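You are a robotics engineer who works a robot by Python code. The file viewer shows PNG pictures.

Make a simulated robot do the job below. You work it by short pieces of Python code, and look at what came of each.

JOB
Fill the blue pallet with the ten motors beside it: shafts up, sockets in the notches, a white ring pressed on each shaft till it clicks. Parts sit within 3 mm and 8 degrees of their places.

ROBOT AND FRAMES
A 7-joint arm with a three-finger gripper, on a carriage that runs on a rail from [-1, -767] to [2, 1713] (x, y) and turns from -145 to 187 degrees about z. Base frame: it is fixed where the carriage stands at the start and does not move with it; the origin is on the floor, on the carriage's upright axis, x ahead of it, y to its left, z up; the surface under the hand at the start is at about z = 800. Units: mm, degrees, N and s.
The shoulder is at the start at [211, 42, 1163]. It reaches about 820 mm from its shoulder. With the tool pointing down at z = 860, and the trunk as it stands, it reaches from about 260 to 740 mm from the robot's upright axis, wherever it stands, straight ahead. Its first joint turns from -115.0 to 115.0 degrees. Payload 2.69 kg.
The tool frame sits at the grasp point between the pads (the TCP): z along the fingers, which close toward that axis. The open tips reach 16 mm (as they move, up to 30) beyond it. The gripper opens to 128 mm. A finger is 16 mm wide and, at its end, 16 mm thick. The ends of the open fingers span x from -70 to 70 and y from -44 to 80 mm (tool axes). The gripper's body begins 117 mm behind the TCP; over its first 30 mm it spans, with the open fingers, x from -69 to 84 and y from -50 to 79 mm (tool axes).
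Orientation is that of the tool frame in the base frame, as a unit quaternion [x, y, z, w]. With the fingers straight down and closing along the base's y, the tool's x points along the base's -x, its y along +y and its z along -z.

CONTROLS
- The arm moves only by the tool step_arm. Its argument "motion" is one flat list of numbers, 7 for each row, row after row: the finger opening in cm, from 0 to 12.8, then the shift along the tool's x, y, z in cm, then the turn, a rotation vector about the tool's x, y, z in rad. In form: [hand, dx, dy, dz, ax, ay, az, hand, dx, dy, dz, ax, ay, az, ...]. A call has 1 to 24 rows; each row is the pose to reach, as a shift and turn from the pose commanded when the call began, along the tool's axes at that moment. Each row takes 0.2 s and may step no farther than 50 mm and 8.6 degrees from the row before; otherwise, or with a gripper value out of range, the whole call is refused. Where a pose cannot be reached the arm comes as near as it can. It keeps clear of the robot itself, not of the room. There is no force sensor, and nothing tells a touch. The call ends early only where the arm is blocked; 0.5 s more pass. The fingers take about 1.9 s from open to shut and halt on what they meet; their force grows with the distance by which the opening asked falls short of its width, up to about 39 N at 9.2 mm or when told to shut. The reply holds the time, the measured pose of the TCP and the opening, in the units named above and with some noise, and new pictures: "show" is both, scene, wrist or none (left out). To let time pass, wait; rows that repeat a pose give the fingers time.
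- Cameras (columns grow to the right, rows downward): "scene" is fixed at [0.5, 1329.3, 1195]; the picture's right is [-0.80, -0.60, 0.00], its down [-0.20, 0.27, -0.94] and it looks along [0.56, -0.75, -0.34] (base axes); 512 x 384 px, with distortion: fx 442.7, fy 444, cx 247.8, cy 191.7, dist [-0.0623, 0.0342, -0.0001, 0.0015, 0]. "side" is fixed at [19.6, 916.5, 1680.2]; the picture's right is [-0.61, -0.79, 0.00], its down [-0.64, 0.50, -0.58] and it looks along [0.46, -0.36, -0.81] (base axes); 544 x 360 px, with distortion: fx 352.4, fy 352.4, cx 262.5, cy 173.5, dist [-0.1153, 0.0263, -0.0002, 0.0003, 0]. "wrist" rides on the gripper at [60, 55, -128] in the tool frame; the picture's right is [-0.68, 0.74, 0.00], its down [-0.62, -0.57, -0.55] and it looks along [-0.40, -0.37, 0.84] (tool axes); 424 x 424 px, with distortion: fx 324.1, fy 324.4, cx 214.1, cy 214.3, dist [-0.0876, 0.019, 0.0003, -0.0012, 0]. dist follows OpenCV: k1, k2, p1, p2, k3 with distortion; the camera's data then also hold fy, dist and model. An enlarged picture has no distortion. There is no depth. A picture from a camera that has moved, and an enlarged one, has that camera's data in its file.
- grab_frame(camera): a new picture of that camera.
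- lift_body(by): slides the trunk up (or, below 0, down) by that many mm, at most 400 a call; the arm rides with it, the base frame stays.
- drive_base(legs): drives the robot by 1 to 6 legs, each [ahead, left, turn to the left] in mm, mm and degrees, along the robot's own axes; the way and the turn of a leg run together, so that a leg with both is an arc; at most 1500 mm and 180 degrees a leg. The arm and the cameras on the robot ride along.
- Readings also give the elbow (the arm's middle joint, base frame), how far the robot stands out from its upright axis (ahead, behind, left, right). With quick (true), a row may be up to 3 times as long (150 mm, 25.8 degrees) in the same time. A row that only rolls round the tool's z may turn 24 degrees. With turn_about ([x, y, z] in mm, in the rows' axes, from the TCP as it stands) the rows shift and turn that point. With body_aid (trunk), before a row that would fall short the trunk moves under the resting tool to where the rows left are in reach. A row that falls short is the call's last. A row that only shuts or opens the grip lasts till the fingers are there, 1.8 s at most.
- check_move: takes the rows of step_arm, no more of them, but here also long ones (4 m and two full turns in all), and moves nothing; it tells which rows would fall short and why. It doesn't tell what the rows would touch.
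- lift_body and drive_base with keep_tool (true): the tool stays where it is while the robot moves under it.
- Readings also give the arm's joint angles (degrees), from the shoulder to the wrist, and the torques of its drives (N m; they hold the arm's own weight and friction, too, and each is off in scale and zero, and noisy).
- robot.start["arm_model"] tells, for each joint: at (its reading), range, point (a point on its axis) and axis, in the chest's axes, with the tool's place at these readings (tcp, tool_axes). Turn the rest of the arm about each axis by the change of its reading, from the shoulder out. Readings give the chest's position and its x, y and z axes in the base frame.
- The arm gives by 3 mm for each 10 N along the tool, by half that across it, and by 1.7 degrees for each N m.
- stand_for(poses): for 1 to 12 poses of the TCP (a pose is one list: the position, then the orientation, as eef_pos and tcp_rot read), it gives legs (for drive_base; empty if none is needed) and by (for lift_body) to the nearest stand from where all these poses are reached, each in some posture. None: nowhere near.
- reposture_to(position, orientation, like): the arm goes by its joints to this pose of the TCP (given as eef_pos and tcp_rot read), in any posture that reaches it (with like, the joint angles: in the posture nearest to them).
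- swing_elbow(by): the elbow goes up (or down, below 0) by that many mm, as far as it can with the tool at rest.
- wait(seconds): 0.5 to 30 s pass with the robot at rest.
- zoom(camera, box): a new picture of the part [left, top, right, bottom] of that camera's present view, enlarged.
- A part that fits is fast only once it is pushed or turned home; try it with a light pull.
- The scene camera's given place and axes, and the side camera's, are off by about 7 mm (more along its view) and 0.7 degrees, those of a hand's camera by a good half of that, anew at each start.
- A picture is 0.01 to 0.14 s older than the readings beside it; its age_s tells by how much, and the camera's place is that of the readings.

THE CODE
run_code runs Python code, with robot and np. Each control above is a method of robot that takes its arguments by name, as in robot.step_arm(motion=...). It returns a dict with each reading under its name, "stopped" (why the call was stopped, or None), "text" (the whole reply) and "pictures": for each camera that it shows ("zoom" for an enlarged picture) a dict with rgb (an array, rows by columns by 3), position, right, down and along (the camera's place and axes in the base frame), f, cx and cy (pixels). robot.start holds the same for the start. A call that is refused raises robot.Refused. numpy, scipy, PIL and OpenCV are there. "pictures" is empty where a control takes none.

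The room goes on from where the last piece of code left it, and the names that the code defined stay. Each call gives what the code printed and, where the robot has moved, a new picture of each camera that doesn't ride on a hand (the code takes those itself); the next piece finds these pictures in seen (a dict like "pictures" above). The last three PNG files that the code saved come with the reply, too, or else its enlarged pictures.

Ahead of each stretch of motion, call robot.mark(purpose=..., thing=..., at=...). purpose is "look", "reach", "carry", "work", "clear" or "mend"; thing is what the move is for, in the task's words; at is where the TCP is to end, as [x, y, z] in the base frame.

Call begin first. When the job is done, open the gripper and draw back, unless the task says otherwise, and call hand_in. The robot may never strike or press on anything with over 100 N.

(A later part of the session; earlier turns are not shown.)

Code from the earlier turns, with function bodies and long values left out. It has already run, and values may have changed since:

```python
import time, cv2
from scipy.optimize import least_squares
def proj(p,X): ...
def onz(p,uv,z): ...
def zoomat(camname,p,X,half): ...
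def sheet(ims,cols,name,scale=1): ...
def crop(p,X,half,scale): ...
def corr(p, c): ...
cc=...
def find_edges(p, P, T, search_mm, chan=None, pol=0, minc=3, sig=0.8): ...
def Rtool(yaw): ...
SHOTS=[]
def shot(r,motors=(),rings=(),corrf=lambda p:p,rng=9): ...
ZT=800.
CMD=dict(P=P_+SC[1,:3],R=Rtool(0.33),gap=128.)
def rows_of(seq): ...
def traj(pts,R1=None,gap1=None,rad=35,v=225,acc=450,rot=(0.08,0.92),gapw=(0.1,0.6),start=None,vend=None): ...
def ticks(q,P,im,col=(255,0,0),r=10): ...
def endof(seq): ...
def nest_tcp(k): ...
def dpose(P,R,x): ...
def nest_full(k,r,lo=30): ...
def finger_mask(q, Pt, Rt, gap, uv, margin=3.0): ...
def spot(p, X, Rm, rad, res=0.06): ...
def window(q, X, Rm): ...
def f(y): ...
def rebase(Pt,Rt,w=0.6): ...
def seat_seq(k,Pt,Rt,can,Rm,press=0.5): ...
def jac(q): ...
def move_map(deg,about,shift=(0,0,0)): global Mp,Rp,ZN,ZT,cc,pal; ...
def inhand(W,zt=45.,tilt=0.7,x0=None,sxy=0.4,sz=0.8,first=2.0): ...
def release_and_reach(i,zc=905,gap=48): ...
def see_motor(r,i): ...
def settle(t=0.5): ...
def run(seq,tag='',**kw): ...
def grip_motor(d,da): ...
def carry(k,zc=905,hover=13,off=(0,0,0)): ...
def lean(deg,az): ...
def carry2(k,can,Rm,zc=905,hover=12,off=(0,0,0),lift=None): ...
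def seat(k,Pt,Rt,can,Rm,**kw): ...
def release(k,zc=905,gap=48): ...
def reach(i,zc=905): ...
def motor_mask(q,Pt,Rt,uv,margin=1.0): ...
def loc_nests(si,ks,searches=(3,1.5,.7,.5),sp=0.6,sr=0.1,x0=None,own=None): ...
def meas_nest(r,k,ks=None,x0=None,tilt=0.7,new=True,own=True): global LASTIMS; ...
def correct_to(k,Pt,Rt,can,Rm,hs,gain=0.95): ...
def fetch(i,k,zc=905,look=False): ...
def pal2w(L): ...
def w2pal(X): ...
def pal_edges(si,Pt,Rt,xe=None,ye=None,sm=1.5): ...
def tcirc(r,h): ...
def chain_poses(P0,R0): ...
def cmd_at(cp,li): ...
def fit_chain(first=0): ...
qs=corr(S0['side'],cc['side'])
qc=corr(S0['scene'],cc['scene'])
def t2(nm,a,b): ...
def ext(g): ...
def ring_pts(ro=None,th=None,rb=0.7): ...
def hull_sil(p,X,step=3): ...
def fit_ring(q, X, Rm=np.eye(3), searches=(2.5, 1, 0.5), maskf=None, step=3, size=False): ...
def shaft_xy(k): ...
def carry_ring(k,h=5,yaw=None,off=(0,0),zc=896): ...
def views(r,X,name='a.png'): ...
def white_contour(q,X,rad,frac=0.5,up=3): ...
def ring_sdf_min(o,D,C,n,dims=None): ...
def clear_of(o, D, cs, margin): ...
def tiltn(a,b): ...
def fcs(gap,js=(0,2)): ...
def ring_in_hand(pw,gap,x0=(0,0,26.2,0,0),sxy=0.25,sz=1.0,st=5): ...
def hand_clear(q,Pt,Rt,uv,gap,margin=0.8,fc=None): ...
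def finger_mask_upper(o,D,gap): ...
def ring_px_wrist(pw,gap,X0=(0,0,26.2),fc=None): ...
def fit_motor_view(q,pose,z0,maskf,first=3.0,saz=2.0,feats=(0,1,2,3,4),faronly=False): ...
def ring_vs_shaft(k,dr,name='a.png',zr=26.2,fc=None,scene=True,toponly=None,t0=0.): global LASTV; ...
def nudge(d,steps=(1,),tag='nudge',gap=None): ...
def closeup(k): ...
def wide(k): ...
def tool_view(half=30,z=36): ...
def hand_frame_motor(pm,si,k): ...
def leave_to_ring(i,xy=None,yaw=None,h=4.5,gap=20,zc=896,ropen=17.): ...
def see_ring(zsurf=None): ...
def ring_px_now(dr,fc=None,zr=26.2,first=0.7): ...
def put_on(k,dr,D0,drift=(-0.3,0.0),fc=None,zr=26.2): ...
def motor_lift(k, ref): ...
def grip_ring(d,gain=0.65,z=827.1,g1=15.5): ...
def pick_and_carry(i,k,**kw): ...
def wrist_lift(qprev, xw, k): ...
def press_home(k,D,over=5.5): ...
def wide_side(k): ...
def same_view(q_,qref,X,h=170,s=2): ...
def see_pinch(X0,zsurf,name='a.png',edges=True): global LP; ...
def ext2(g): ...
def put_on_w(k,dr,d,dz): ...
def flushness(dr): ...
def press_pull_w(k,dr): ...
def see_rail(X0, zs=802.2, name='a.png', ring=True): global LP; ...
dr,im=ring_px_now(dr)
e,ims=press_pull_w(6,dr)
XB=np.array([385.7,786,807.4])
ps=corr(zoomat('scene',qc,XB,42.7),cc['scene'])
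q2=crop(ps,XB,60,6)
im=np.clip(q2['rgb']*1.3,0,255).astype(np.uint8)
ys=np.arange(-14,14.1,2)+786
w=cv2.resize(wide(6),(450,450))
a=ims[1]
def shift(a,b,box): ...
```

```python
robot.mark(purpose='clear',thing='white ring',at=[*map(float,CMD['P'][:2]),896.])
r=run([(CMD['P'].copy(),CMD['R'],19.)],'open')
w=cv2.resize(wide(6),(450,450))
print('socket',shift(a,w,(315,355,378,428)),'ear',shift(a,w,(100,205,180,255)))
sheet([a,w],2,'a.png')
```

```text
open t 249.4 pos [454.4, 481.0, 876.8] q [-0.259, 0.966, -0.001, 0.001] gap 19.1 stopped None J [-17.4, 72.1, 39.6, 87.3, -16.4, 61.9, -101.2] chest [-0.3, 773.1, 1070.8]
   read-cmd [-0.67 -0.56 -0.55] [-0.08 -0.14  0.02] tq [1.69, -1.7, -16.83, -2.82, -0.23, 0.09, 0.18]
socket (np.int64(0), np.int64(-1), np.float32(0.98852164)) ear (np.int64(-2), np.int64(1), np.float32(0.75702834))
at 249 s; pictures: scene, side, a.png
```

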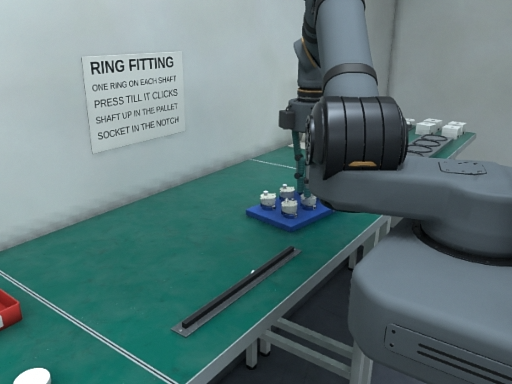

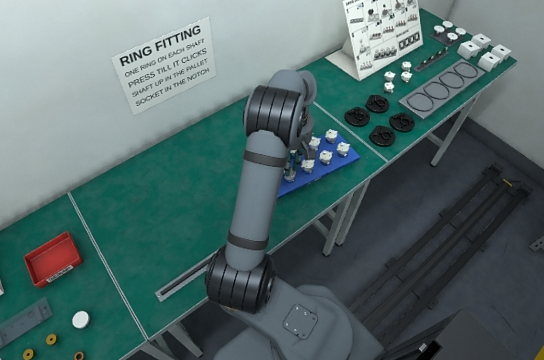

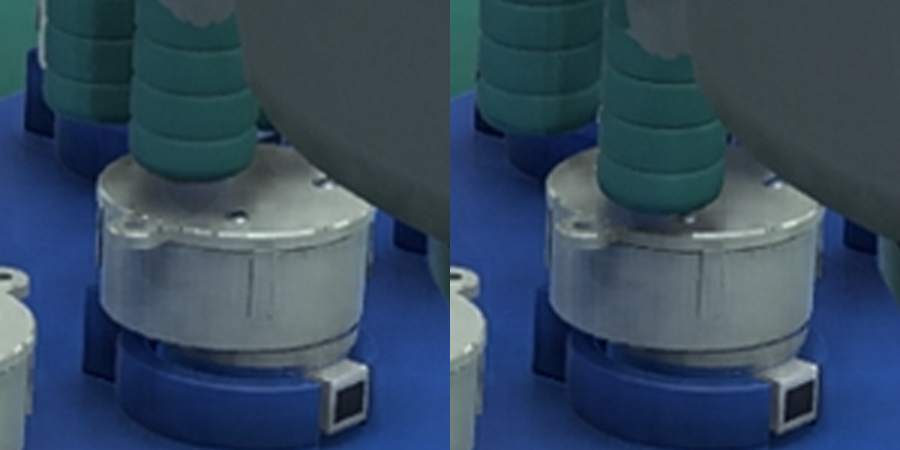

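```python
tgt=np.array([357.0,786.0,844.7])
seq=traj([[*CMD['P'][:2],896],[*tgt[:2],892],tgt],Rtool(30),19.,rad=14)
print(robot.check_move(motion=rows_of(seq))['text'][:300])
robot.mark(purpose='reach',thing='white ring',at=[357.0,786.0,839.6])
r=run(seq,'behind B'); r=settle(); shot(r)
Pt,_=see_rail([378.,786.],ring=False)
```

```text
every row is in reach
behind B t 252.0 pos [358.0, 785.2, 844.8] q [-0.26, 0.966, 0.001, 0.0] gap 19.1 stopped None J [-63.6, 93.4, 21.8, 135.3, -6.7, 26.6, -66.2] chest [-0.4, 773.2, 1071.0]
   read-cmd [ 1.  -0.8  0.1] [0.11 0.03 0.13] tq [1.58, -0.76, -10.82, -1.16, -0.08, -0.12, 0.08]
wait t 252.5 pos [358.0, 784.8, 844.7] q [-0.258, 0.966, 0.001, 0.0] gap 19.1 stopped None J [-63.6, 93.5, 21.8, 135.3, -6.6, 26.6, -66.4] chest [-0.3, 773.1, 1070.9]
   read-cmd [ 1.  -1.2  0. ] [ 0.11  0.03 -0.09]
bar dx [np.float64(-0.20372084602547602), np.float64(0.18461368446673987)] finger dz [np.float64(0.15726459422620795), np.float64(-0.7130932393401828), np.float64(0.4475746016795044)]
tool [356.5  784.77 844.1 ] true-cmd [-0.5  -1.23 -0.6 ] rear fingers x 347.72 tips z 815.40
at 253 s; pictures: scene, side, a.png
```

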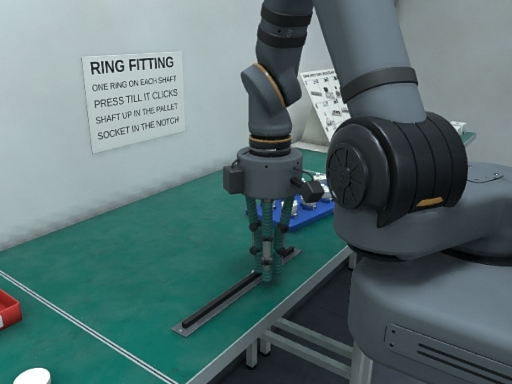

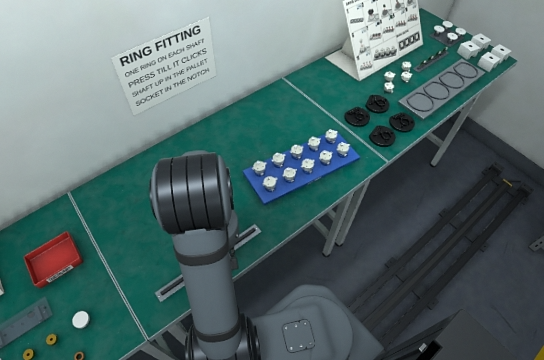

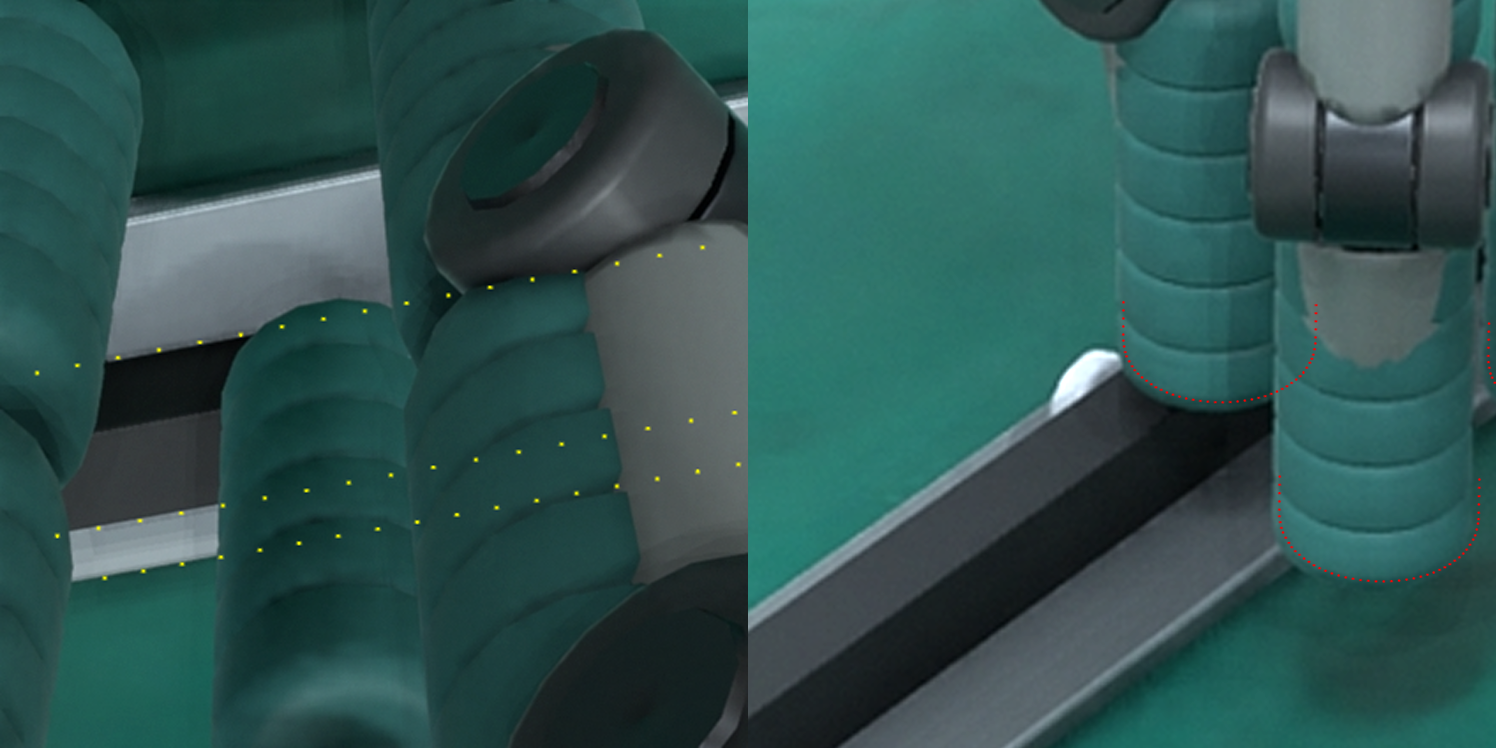

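```python
P=CMD['P'].copy(); R=CMD['R']
robot.mark(purpose='work',thing='white ring',at=[365.0,786.7,840.1])
seq=[(P+[0.5,0.7,-3.3],R,19.),(P+[1.2,0.7,-4.6],R,19.)]+[(P+[x,0.7,-4.6],R,19.) for x in(3,4.7,6.3,8)]
r=run(seq,'tip B'); shot(r)
ps=corr(zoomat('scene',qc,np.array([388,786,806.]),42.7),cc['scene']); q2=crop(ps,np.array([388,786,806.]),110,3.4)
pz=zoomat('side',qs,np.array([388,786,806.]),45)
sheet([cv2.resize(np.clip(q2['rgb']*1.3,0,255).astype(np.uint8),(700,700)),cv2.resize(SHOTS[-1]['W']['rgb'],(700,700))],2,'a.png')
```

```text
tip B t 254.0 pos [363.6, 786.8, 839.8] q [-0.259, 0.966, 0.0, 0.001] gap 19.2 stopped None J [-63.5, 92.3, 22.9, 134.3, -6.7, 26.3, -65.1] chest [-0.5, 773.0, 1071.0]
   read-cmd [-1.4  0.1 -0.3] [ 0.03 -0.11  0.02] tq [1.1, -2.18, -10.12, -0.91, 0.02, 0.17, 0.12]
at 254 s; pictures: scene, side, a.png
```

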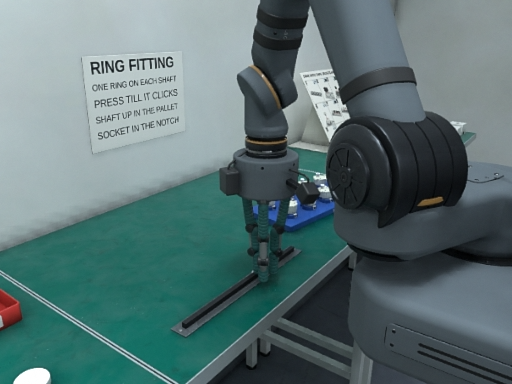

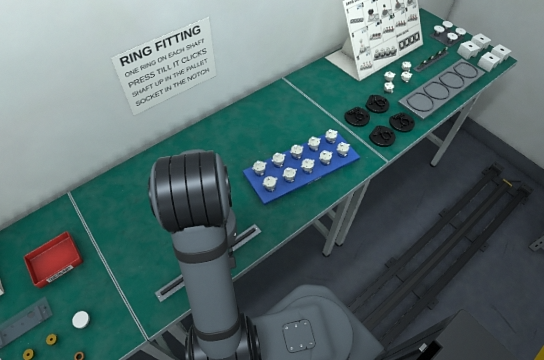

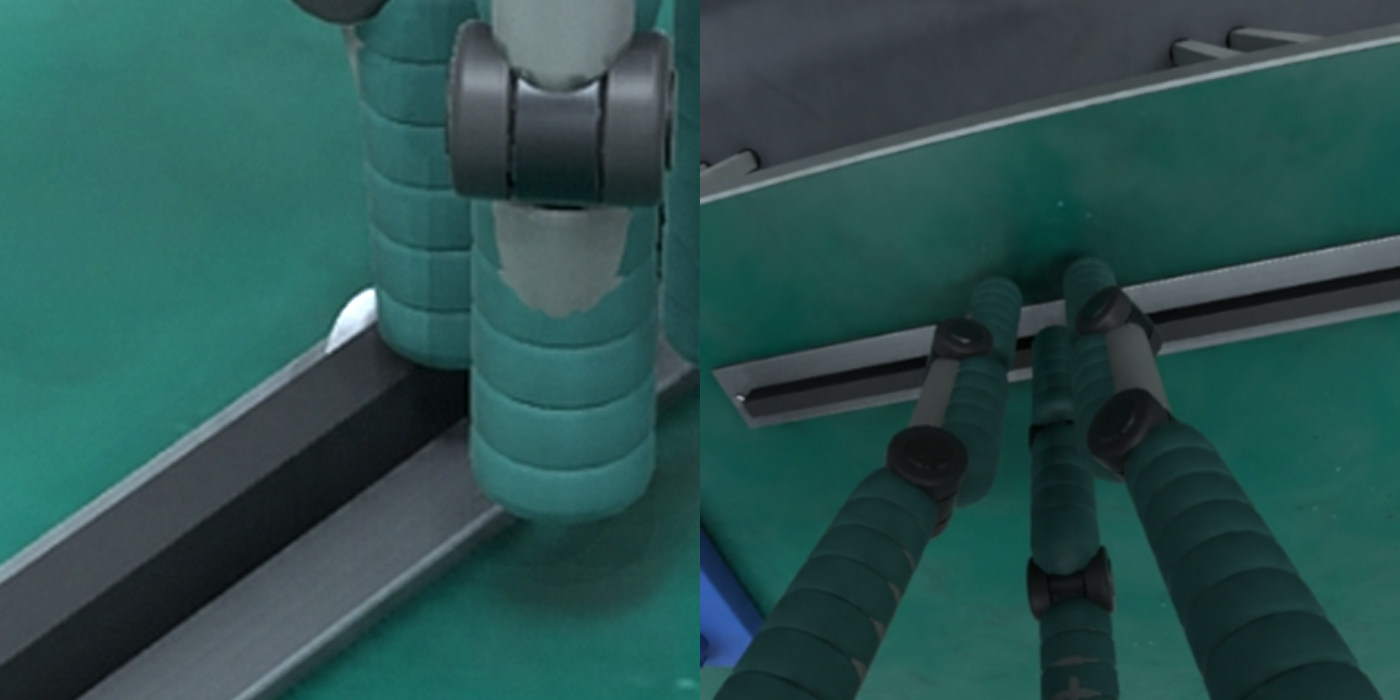

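```python
Pt,_=see_rail([380.,786.],ring=False); print(Pt+[17.5,0,0])
```

```text
bar dx [np.float64(-0.013812985703225422)] finger dz [np.float64(0.7614524061759462), np.float64(0.1881477218582722)]
tool [363.61 786.6  839.91] true-cmd [-1.39 -0.1  -0.19] rear fingers x 354.81 tips z 811.21
[381.11 786.6  839.91]
at 254 s; pictures: a.png
```

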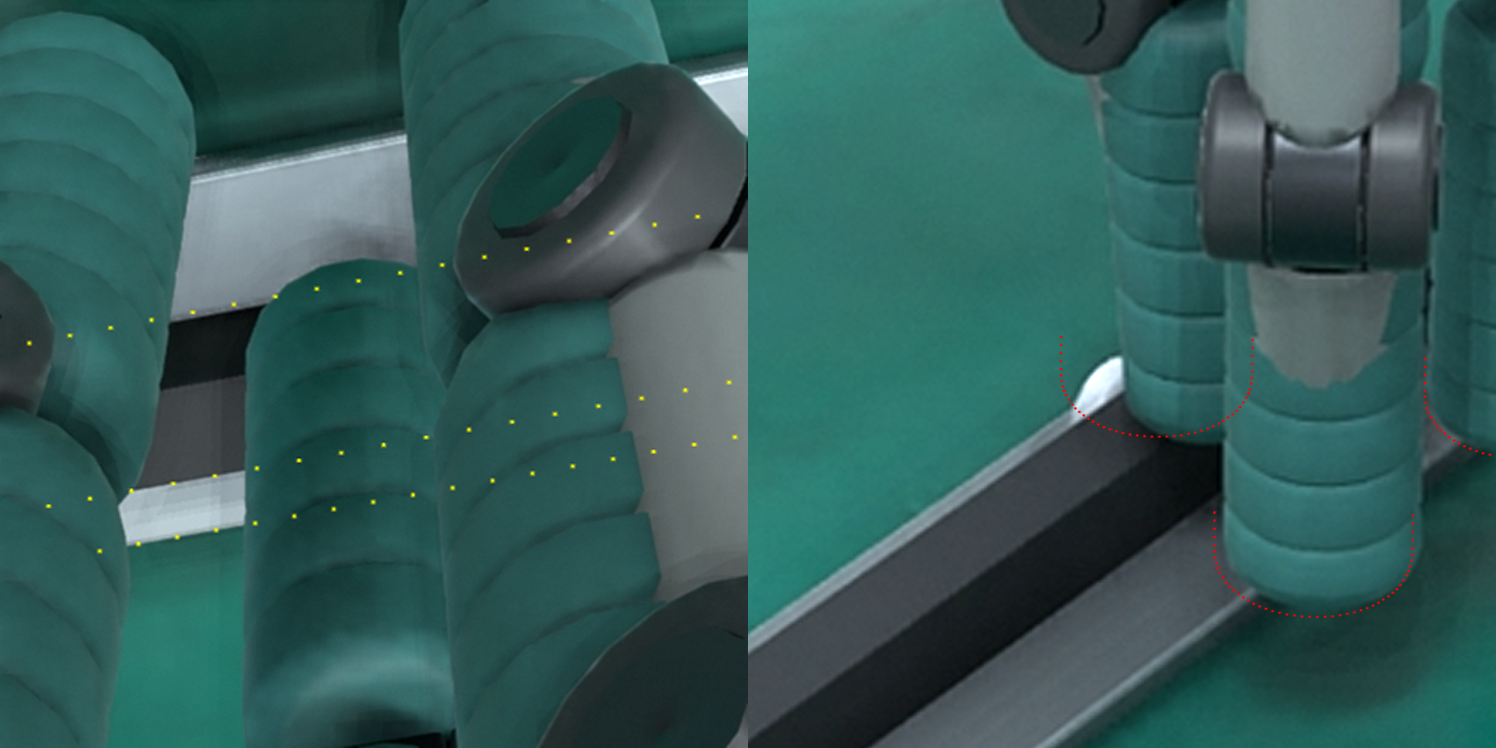

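```python
P=CMD['P'].copy(); R=CMD['R']
robot.mark(purpose='work',thing='white ring',at=[366.0,786.7,840.9])
r=run([(P+[0.5,0,0.4],R,19.),(P+[1.0,0,0.8],R,19.)],'tip B2'); shot(r)
Pt,_=see_rail([382.,786.],ring=False); print(Pt+[17.5,0,0])
```

```text
tip B2 t 254.7 pos [364.6, 786.5, 841.7] q [-0.259, 0.966, 0.0, 0.001] gap 18.7 stopped None J [-63.5, 92.2, 22.9, 134.2, -6.7, 26.5, -65.1] chest [-0.3, 773.2, 1070.9]
   read-cmd [-1.4 -0.2  0.8] [ 0.03 -0.11  0.02] tq [1.63, -1.82, -11.35, -1.48, -0.09, -0.03, 0.11]
bar dx [] finger dz [np.float64(-0.9822496934136054), np.float64(-0.8600664729421688), np.float64(-0.7978110633199977)]
tool [364.39 786.69 841.08] true-cmd [-1.61 -0.01  0.18] rear fingers x 355.71 tips z 812.43
[381.89 786.69 841.08]
at 255 s; pictures: scene, side, a.png
```

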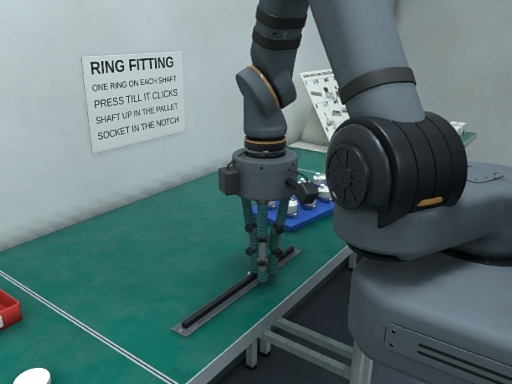

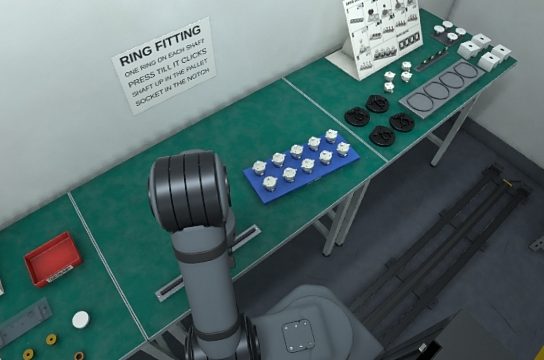

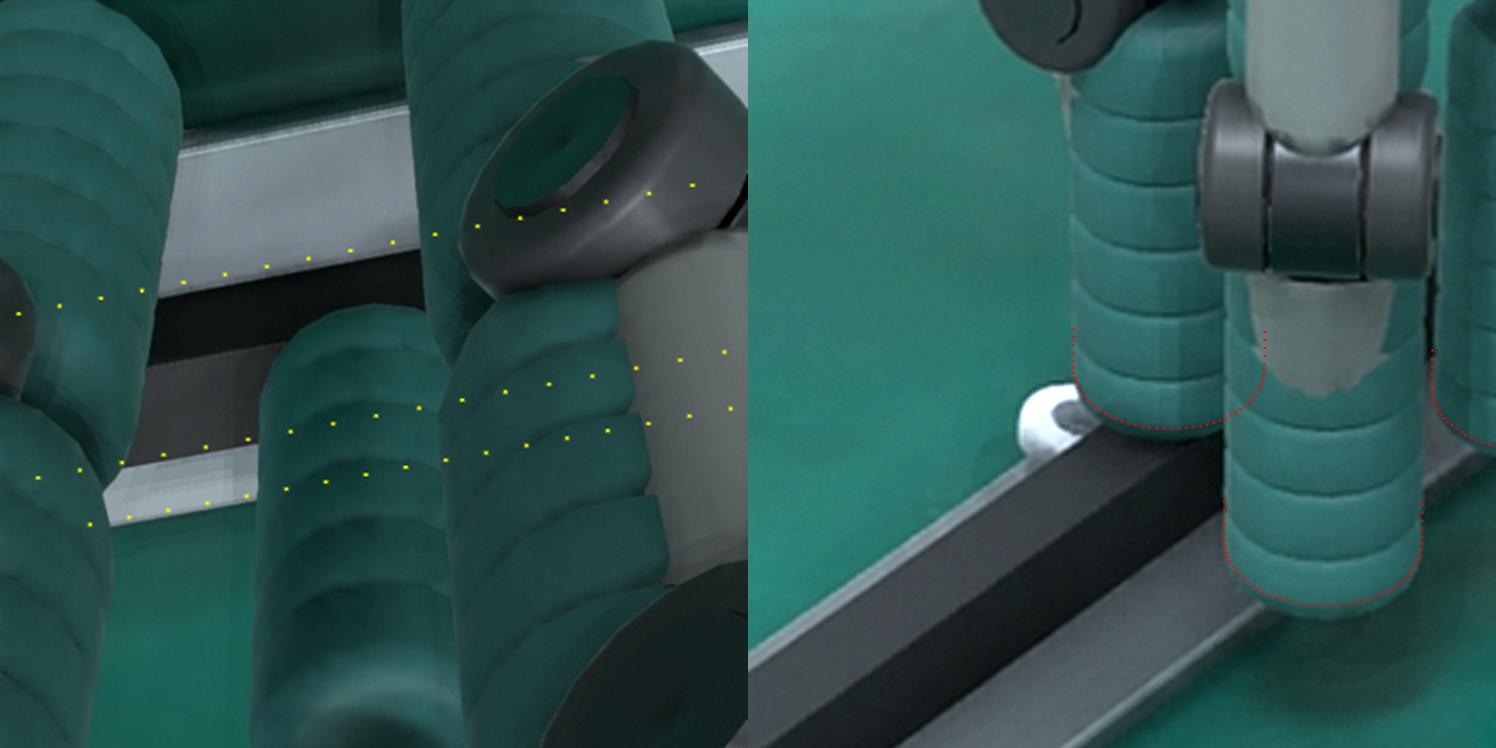

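```python
q2=LP['q2']; Pt,Rt=LP['Pt'],LP['Rt']
X0=np.array([393.,786,803.65])
def mk(u):
    Xb=onz(q2,u,811.2); return hand_clear(q2,Pt,Rt,u,19.5,1.0)&(Xb[:,0]>386)
M=ring_pts(); im=np.clip(q2['rgb']*1.3,0,255).astype(np.uint8)
C=X0.copy()
for sm in(2.5,1.2,0.7):
    P,T=hull_sil(q2,C+M,2); m=mk(proj(q2,P)); P,T=P[m],T[m]
    idx,e,n,sc=find_edges(q2,P,T,sm,chan=(1,0,0),minc=3,pol=-1,sig=1.5); U=P[idx]-C
    s=least_squares(lambda y:((proj(q2,U+np.r_[y,803.65])-e)*n).sum(1)/sc/0.3,C[:2],loss='soft_l1'); C=np.r_[s.x,803.65]
    print(C,len(U),s.fun.std()*.3)
ticks(q2,hull_sil(q2,C+M,2)[0],im,r=8)
ys=np.arange(-14,24.1,2)+786
ticks(q2,np.array([[x,y,z] for x,z in((376.4,811.2),(384.4,811.2),(395.3,802.2)) for y in ys]),im,(255,255,0),r=12)
sheet([im],1,'a.png'); CB=C.copy()
```

```text
[392.8  784.06 803.65] 61 0.18269109634989142
[393.12 783.83 803.65] 49 0.07746669728760654
[393.12 783.83 803.65] 51 0.0780997638676262
at 255 s; pictures: a.png
```

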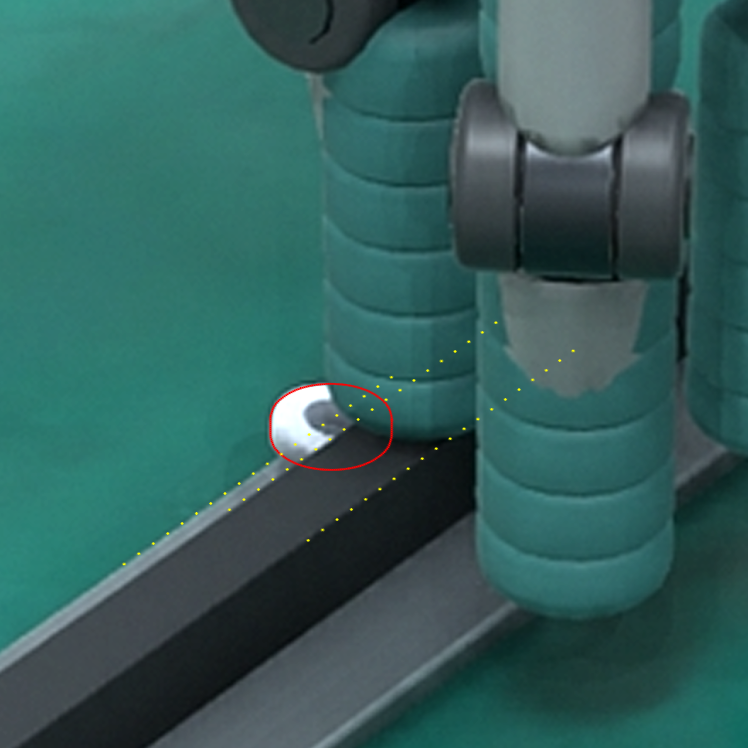

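```python
P=CMD['P'].copy(); R=CMD['R']
tgt=np.array([402.8,783.9,843.2])
robot.mark(purpose='reach',thing='white ring',at=[401.2,783.9,830.5])
seq=[(P+[1.0,0,3.0],R,19.),(np.r_[P[0]+10,786,845.5],R,19.),(np.r_[P[0]+25,784.8,845.5],R,19.),(np.r_[tgt[0]-2,784.1,844.5],R,19.),(tgt,R,19.)]
r=run(seq,'around B'); r=settle(); shot(r)
Pt,Xr=see_rail(CB[:2])
```

```text
around B t 256.1 pos [402.3, 783.7, 843.1] q [-0.259, 0.966, 0.0, 0.0] gap 18.7 stopped None J [-60.3, 86.0, 25.7, 127.1, -8.1, 31.7, -63.5] chest [-0.3, 773.2, 1070.9]
   read-cmd [-0.5 -0.2 -0.1] [0.   0.   0.02] tq [1.73, -1.09, -12.55, -1.75, -0.07, -0.13, 0.09]
wait t 256.6 pos [402.3, 783.3, 843.2] q [-0.259, 0.966, 0.0, 0.001] gap 18.7 stopped None J [-60.3, 86.2, 25.7, 127.1, -7.9, 31.5, -63.6] chest [-0.3, 773.1, 1070.9]
   read-cmd [-0.5 -0.6  0. ] [ 0.03 -0.11  0.02]
bar dx [np.float64(-0.18953351516461225), np.float64(0.18933665280820833)] finger dz [np.float64(1.348079703499486), np.float64(0.8754007975581507)]
ring [391.22 786.05 803.65] ring - tool [-11.07   2.45] res 0.02126325865115758 60
tool [402.28 783.59 841.95] true-cmd [-0.52 -0.31 -1.25] rear fingers x 393.61 tips z 813.30
at 257 s; pictures: scene, side, a.png
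```

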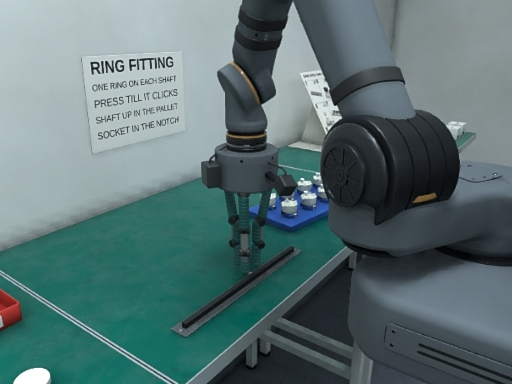

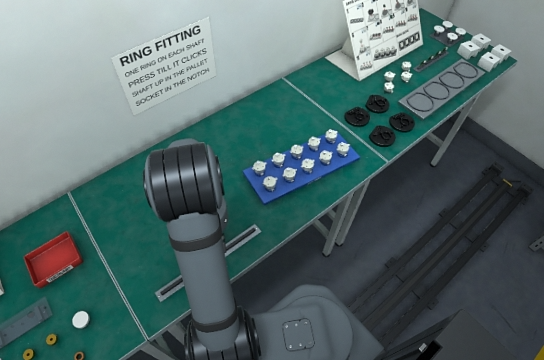

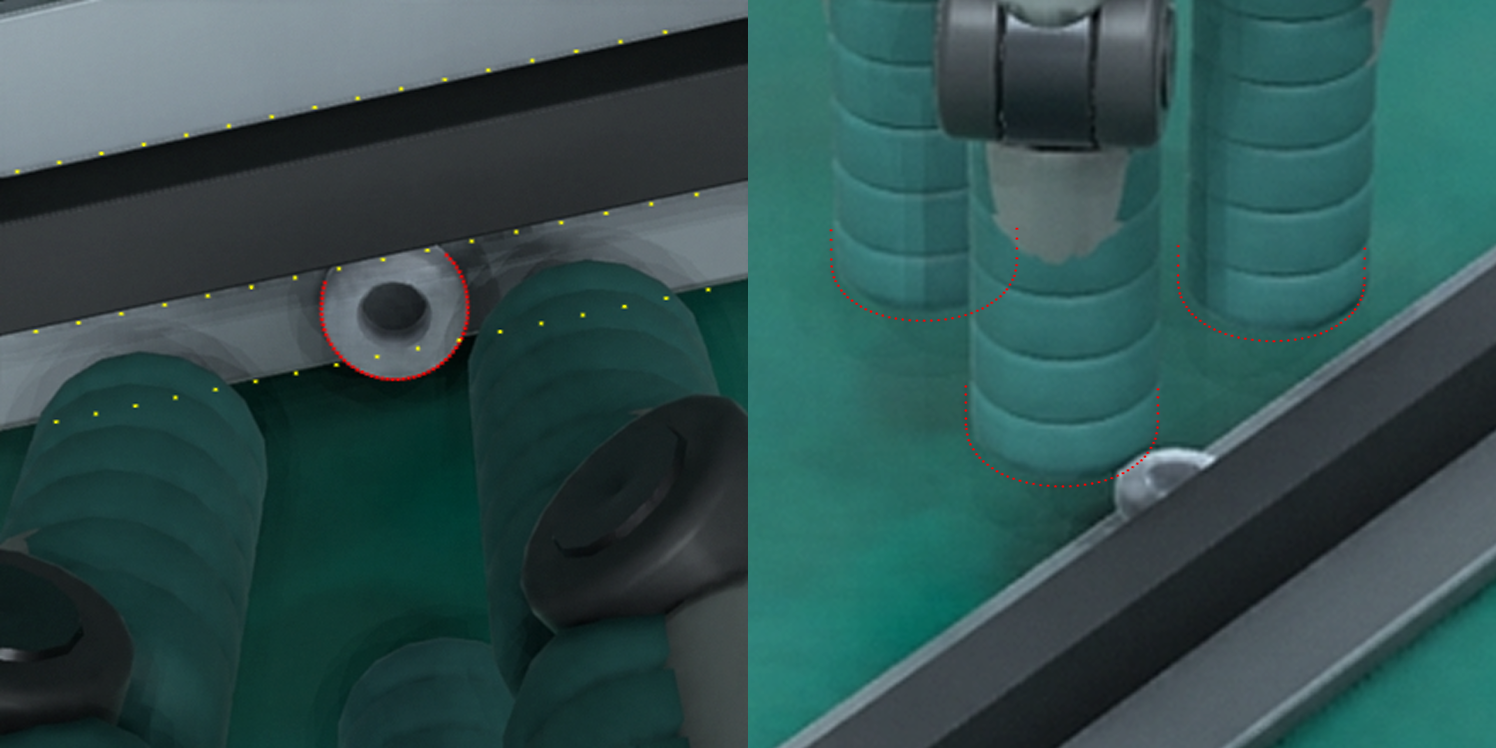

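```python
R=CMD['R']
seq=[(np.array([402.8,786.0,838.5]),R,19.),(np.array([402.8,786.1,833.]),R,19.),(np.array([402.5,786.1,831.0]),R,15.5),(np.array([401.5,786.1,830.2]),R,11.2)]
r=run(seq,'pinch'); shot(r); d=see_pinch([391.2,786.05],802.2)
```

```text
pinch t 257.8 pos [402.9, 784.8, 831.0] q [-0.259, 0.966, 0.0, 0.001] gap 11.0 stopped None J [-60.9, 86.3, 28.0, 127.4, -7.2, 28.6, -62.3] chest [-0.3, 773.1, 1071.0]
   read-cmd [ 1.4 -1.3  0.8] [ 0.03 -0.11  0.02] tq [1.26, -0.96, -11.76, -0.71, -0.22, 0.31, 0.19]
ring - tool [-12.91  -0.46] res 0.01924919624926162 38 tool in map [404.11 786.51 830.6 ] true-cmd [2.61 0.41 0.4 ]
at 258 s; pictures: scene, side, a.png
```

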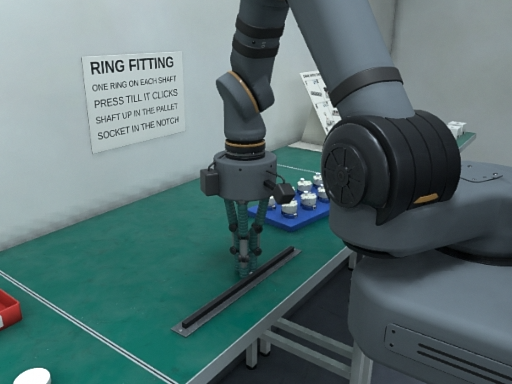

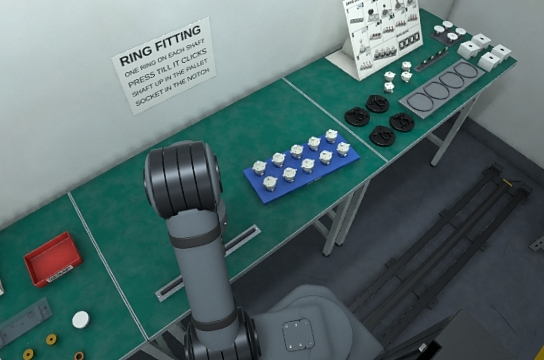

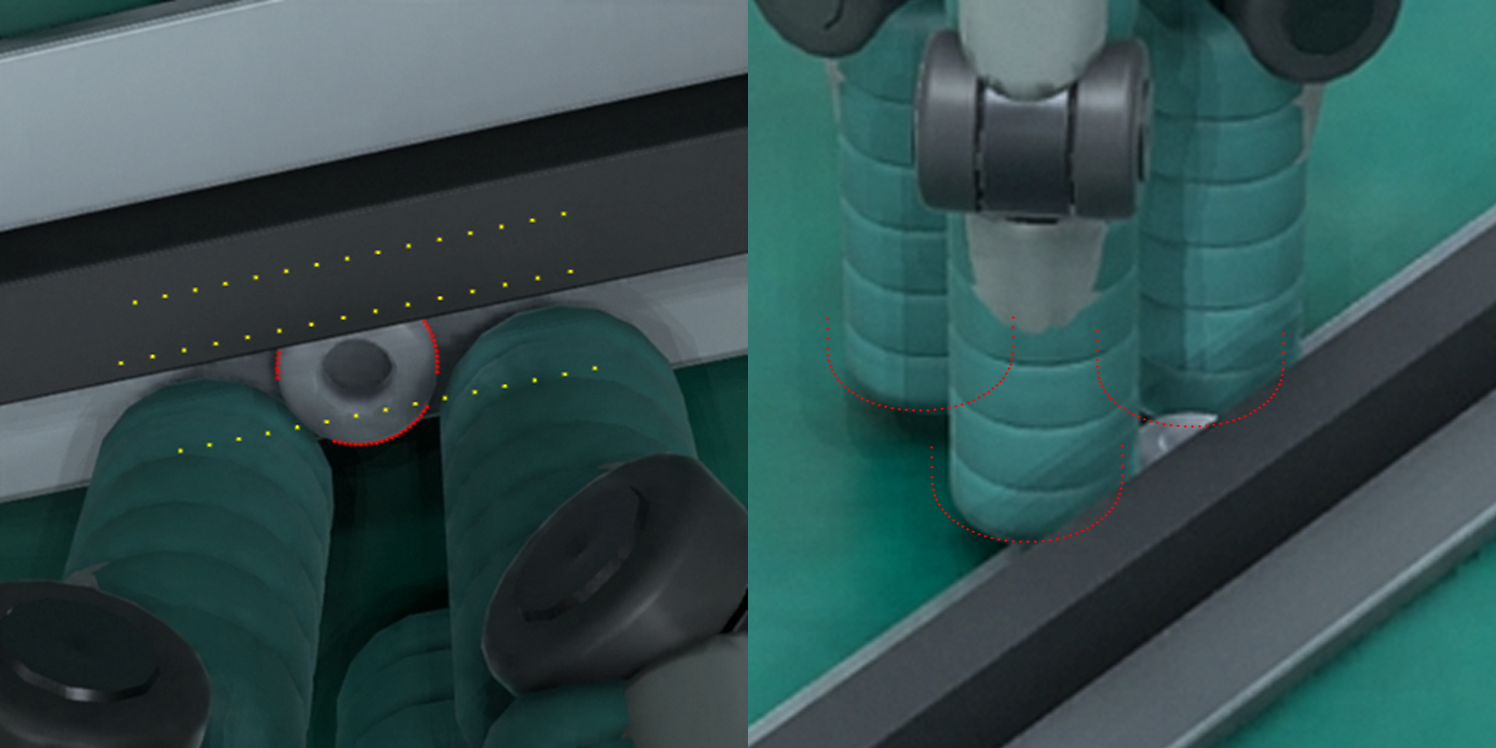

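```python
P=CMD['P'].copy(); R=CMD['R']
robot.mark(purpose='mend',thing='white ring',at=[398.2,785.7,829.7])
seq=[(P+[-0.6,-0.2,0.5],R,16.5),(P+[-2.5,-0.4,0.3],R,16.5),(P+[-3.0,-0.4,-0.1],R,16.5),(P+[-3.4,-0.4,-0.5],R,10.5)]
r=run(seq,'pinch'); shot(r); d=see_pinch([389.8,786.05],802.2)
```

```text
pinch t 259.3 pos [399.4, 785.9, 832.0] q [-0.259, 0.966, 0.0, 0.003] gap 13.3 stopped None J [-61.2, 87.1, 27.5, 128.4, -6.6, 27.5, -62.9] chest [-0.1, 773.1, 1070.9]
   read-cmd [1.3 0.2 2.3] [ 0.09 -0.33  0.02] tq [1.05, -1.36, -10.58, -0.29, -0.3, 0.92, 0.17]
ring - tool [-9.52  0.02] res 0.018628108641142695 31 tool in map [399.32 786.03 831.46] true-cmd [1.22 0.33 1.76]
at 259 s; pictures: scene, side, a.png
```

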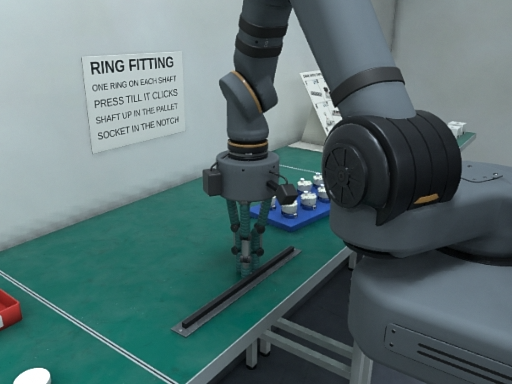

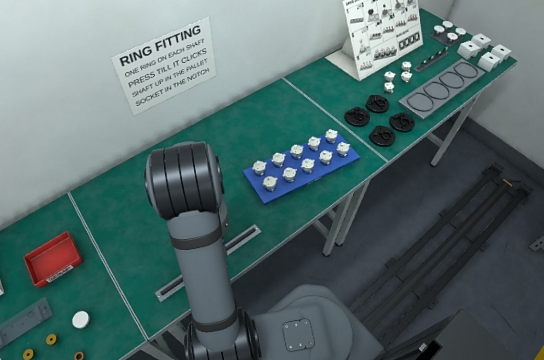

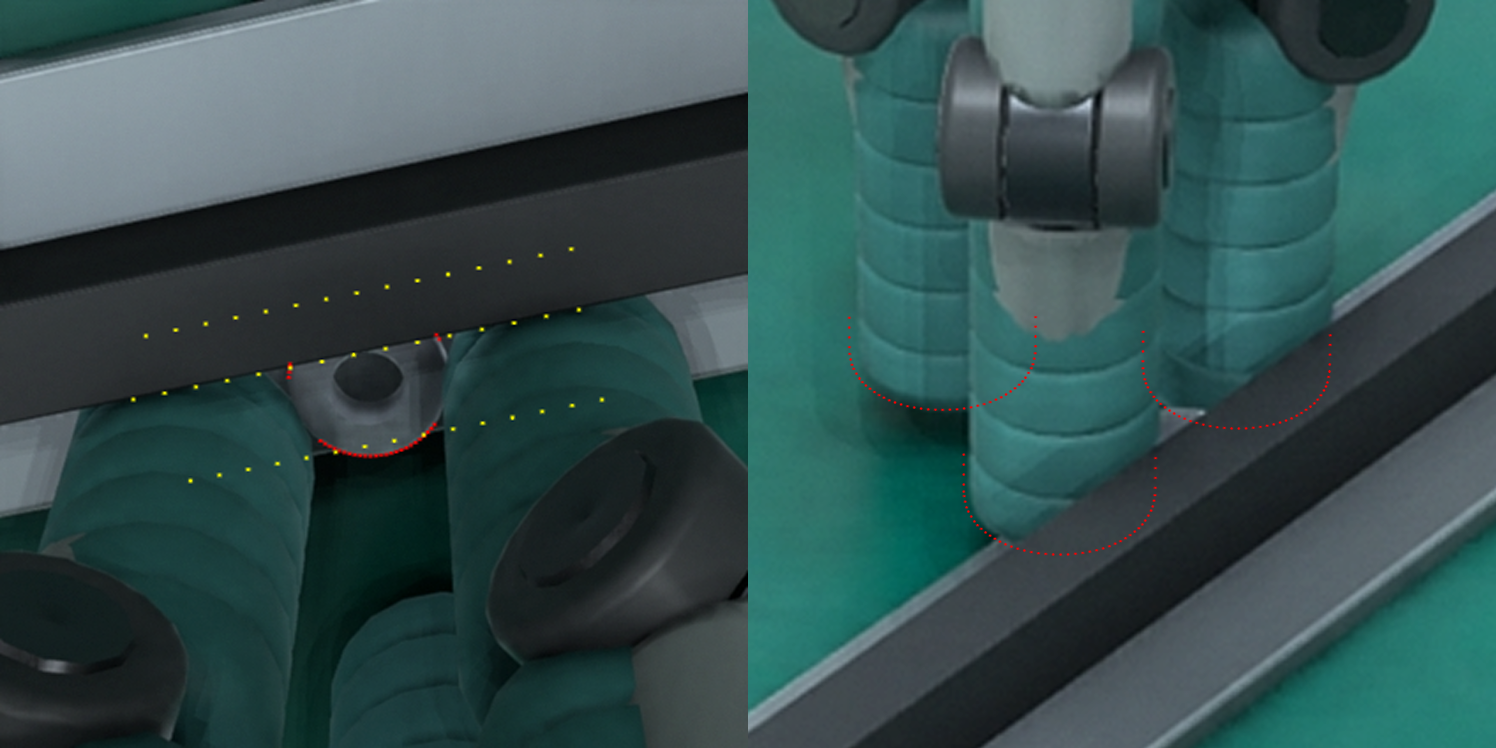

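```python
P=CMD['P'].copy(); R=CMD['R']
robot.mark(purpose='carry',thing='white ring',at=[424.6,785.7,829.4])
seq=[(P+[2,0,1.2],R,10.5),(P+[8,0,1.7],R,10.5),(P+[17,0,1.7],R,10.5),(P+[24,0,1.0],R,10.5),(P+[26.5,0,-0.3],R,10.5)]
r=run(seq,'drag'); shot(r); d=see_pinch([415.2,786.05],ZT+0.5)
```

```text
drag t 260.9 pos [424.8, 785.1, 828.7] q [-0.258, 0.966, 0.001, 0.001] gap 13.3 stopped None J [-62.3, 86.2, 31.2, 121.4, -7.8, 31.6, -61.8] chest [0.3, 772.4, 1072.9]
   read-cmd [ 0.2 -0.6 -0.7] [ 0.14 -0.08 -0.09] tq [2.33, -1.42, -13.75, -1.21, -0.12, -0.01, 0.09]
ring - tool [-10.02   0.17] res 0.010009859396192977 65 tool in map [425.22 785.88 828.51] true-cmd [ 0.62  0.18 -0.89]
at 261 s; pictures: scene, side, a.png
```

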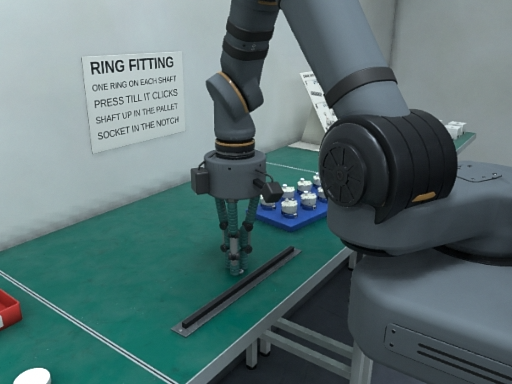

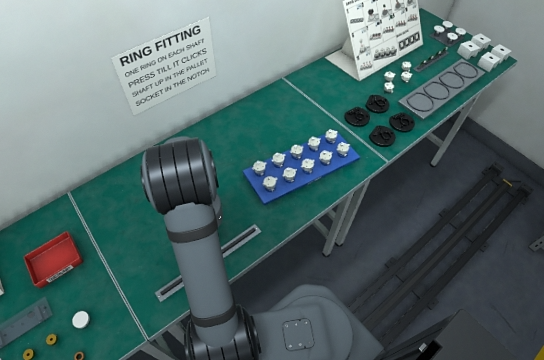

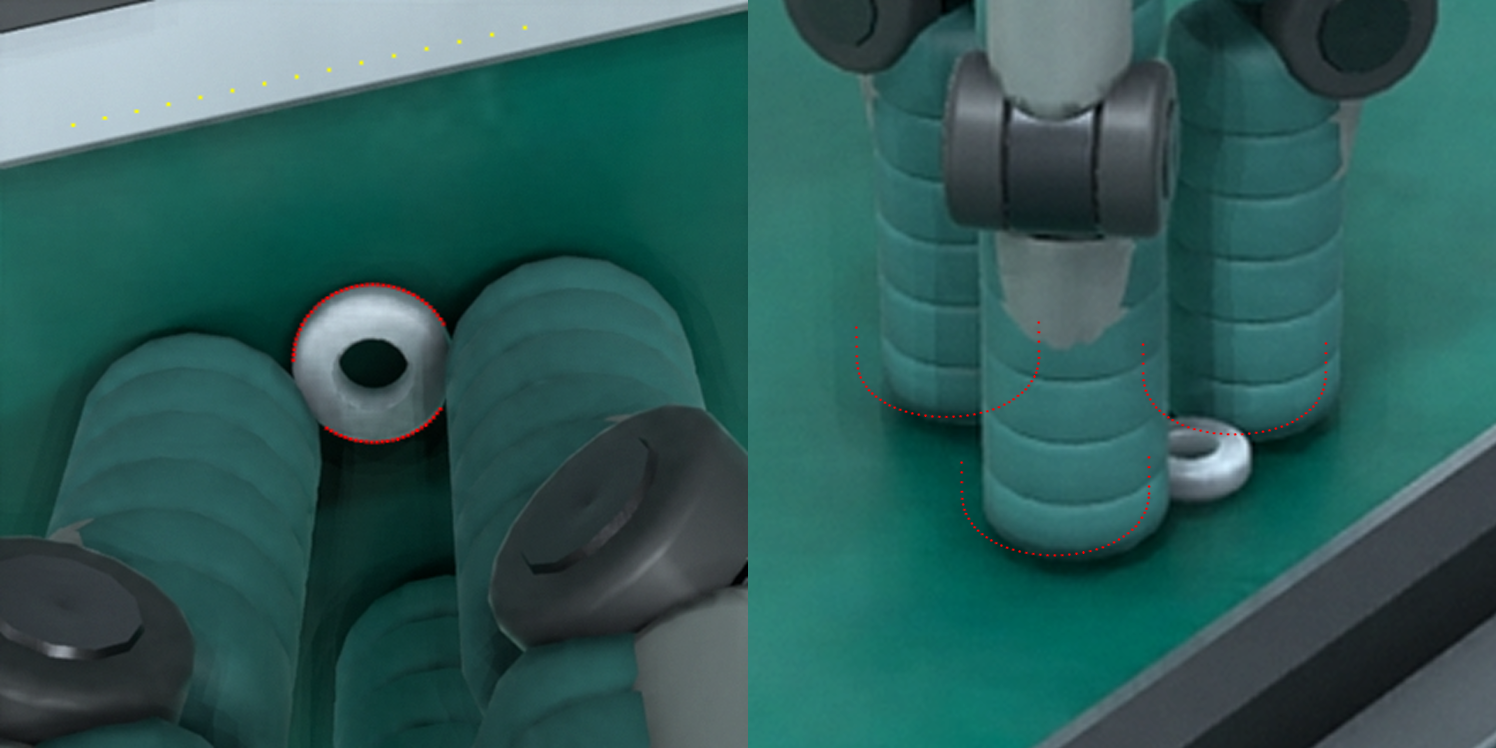

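```python
P=CMD['P'].copy(); R=CMD['R']
robot.mark(purpose='reach',thing='white ring',at=[414.4,785.8,827.0])
seq=[(np.r_[P[:2],830.0],R,18.5),(np.r_[P[0]-5,P[1],831.2],R,18.5),(np.r_[P[0]-10.0,P[1]+0.1,831.4],R,18.5)]
r=run(seq,'recentre B'); r=settle(); shot(r); d,im=see_ring(); sheet([cv2.resize(im,(760,760),interpolation=cv2.INTER_CUBIC)],1,'a.png'); print(r['finger_gap'])
```

```text
recentre B t 262.2 pos [414.8, 785.2, 831.6] q [-0.258, 0.966, 0.001, 0.002] gap 18.5 stopped None J [-62.9, 87.5, 30.0, 123.4, -7.5, 30.8, -62.4] chest [0.0, 772.5, 1072.9]
   read-cmd [ 0.2 -0.6  0.2] [ 0.17 -0.19 -0.09] tq [1.34, -1.79, -13.21, -1.58, -0.21, 0.08, 0.18]
wait t 262.7 pos [415.0, 785.2, 831.6] q [-0.258, 0.966, 0.001, 0.001] gap 18.5 stopped None J [-62.8, 87.5, 30.0, 123.3, -7.6, 30.9, -62.4] chest [0.1, 772.4, 1072.9]
   read-cmd [ 0.4 -0.6  0.2] [ 0.14 -0.08 -0.09]
ring offset [-1.   -0.18] res 0.012815618625195816 95
18.5
at 263 s; pictures: scene, side, a.png
```

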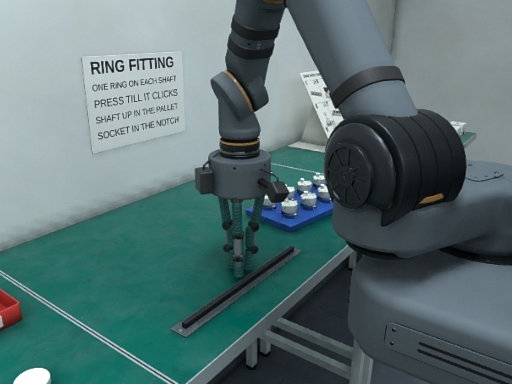

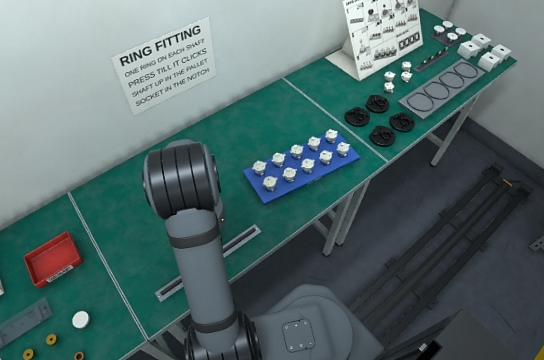

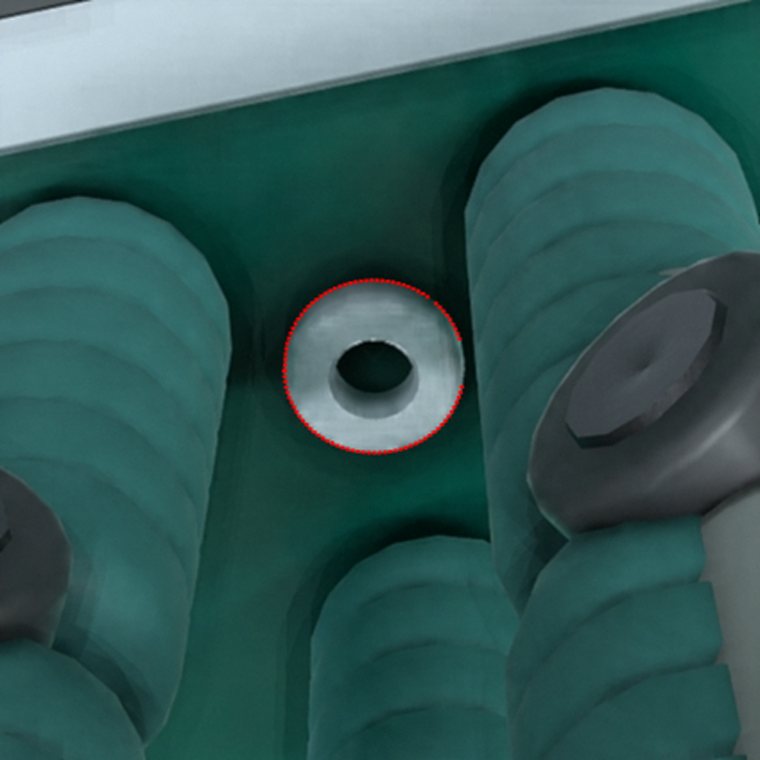

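```python
dr,im0=grip_ring(d,z=826.8,g1=15.2); print(dr)
r=carry_ring(5,h=3.8,yaw=30); shot(r); dr,im=ring_px_now(dr); D0=ring_vs_shaft(5,dr,name='a.png',scene=False); sheet([cv2.resize(i,(600,600),interpolation=cv2.INTER_CUBIC) for i in(im0,im)],2,'b.png')
```

```text
grip ring t 264.3 pos [413.1, 784.2, 827.8] q [-0.26, 0.966, -0.001, 0.002] gap 10.2 stopped None J [-63.0, 87.7, 30.6, 123.5, -7.4, 29.7, -62.1] chest [0.9, 773.0, 1072.0]
   read-cmd [-0.85 -1.48  1.  ] [-0.05 -0.25  0.13] tq [1.48, -1.24, -11.53, -1.01, -0.12, 0.02, 0.06]
ring wrist [ 0.03 -0.37 -0.  ] 0.016801885061345126 56 at z=26.2: [ 0.29  0.31 26.2 ]
[-0.35 -0.33  0.87]
over s5 t 266.9 pos [466.7, 545.8, 883.5] q [-0.26, 0.966, 0.0, 0.002] gap 10.2 stopped None J [-27.8, 76.5, 36.5, 92.7, -15.6, 59.1, -94.5] chest [0.7, 772.8, 1074.1]
   read-cmd [-0.83 -1.05 -0.55] [ 0.06 -0.22  0.13] tq [1.15, -0.87, -16.7, -2.47, -0.07, -0.12, 0.08]
wait t 267.4 pos [466.6, 545.9, 883.5] q [-0.259, 0.966, -0.002, 0.002] gap 10.2 stopped None J [-27.8, 76.5, 36.5, 92.8, -15.6, 59.1, -94.4] chest [0.7, 772.9, 1074.1]
   read-cmd [-0.93 -0.95 -0.55] [-0.16 -0.28  0.02]
ring now: shift [-0.06 -0.06] n [25, 28] res 0.026219460433241523
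wrist motor [-0.51  0.31 -0.84] ([0, 1, 2, 3], array([ 0.04, -0.1 , -0.17, -0.21, -0.02, -0.03,  0.04, -0.03]), 73) delta(prior z) [-0.93 -0.79  4.3 ]
RING CENTRE - SHAFT TOP [-0.93 -0.79  4.3 ]  gap under ring 2.85 | implied true-cmd [-0.6  -0.81 -1.1 ]
at 267 s; pictures: scene, side, a.png, b.png
```

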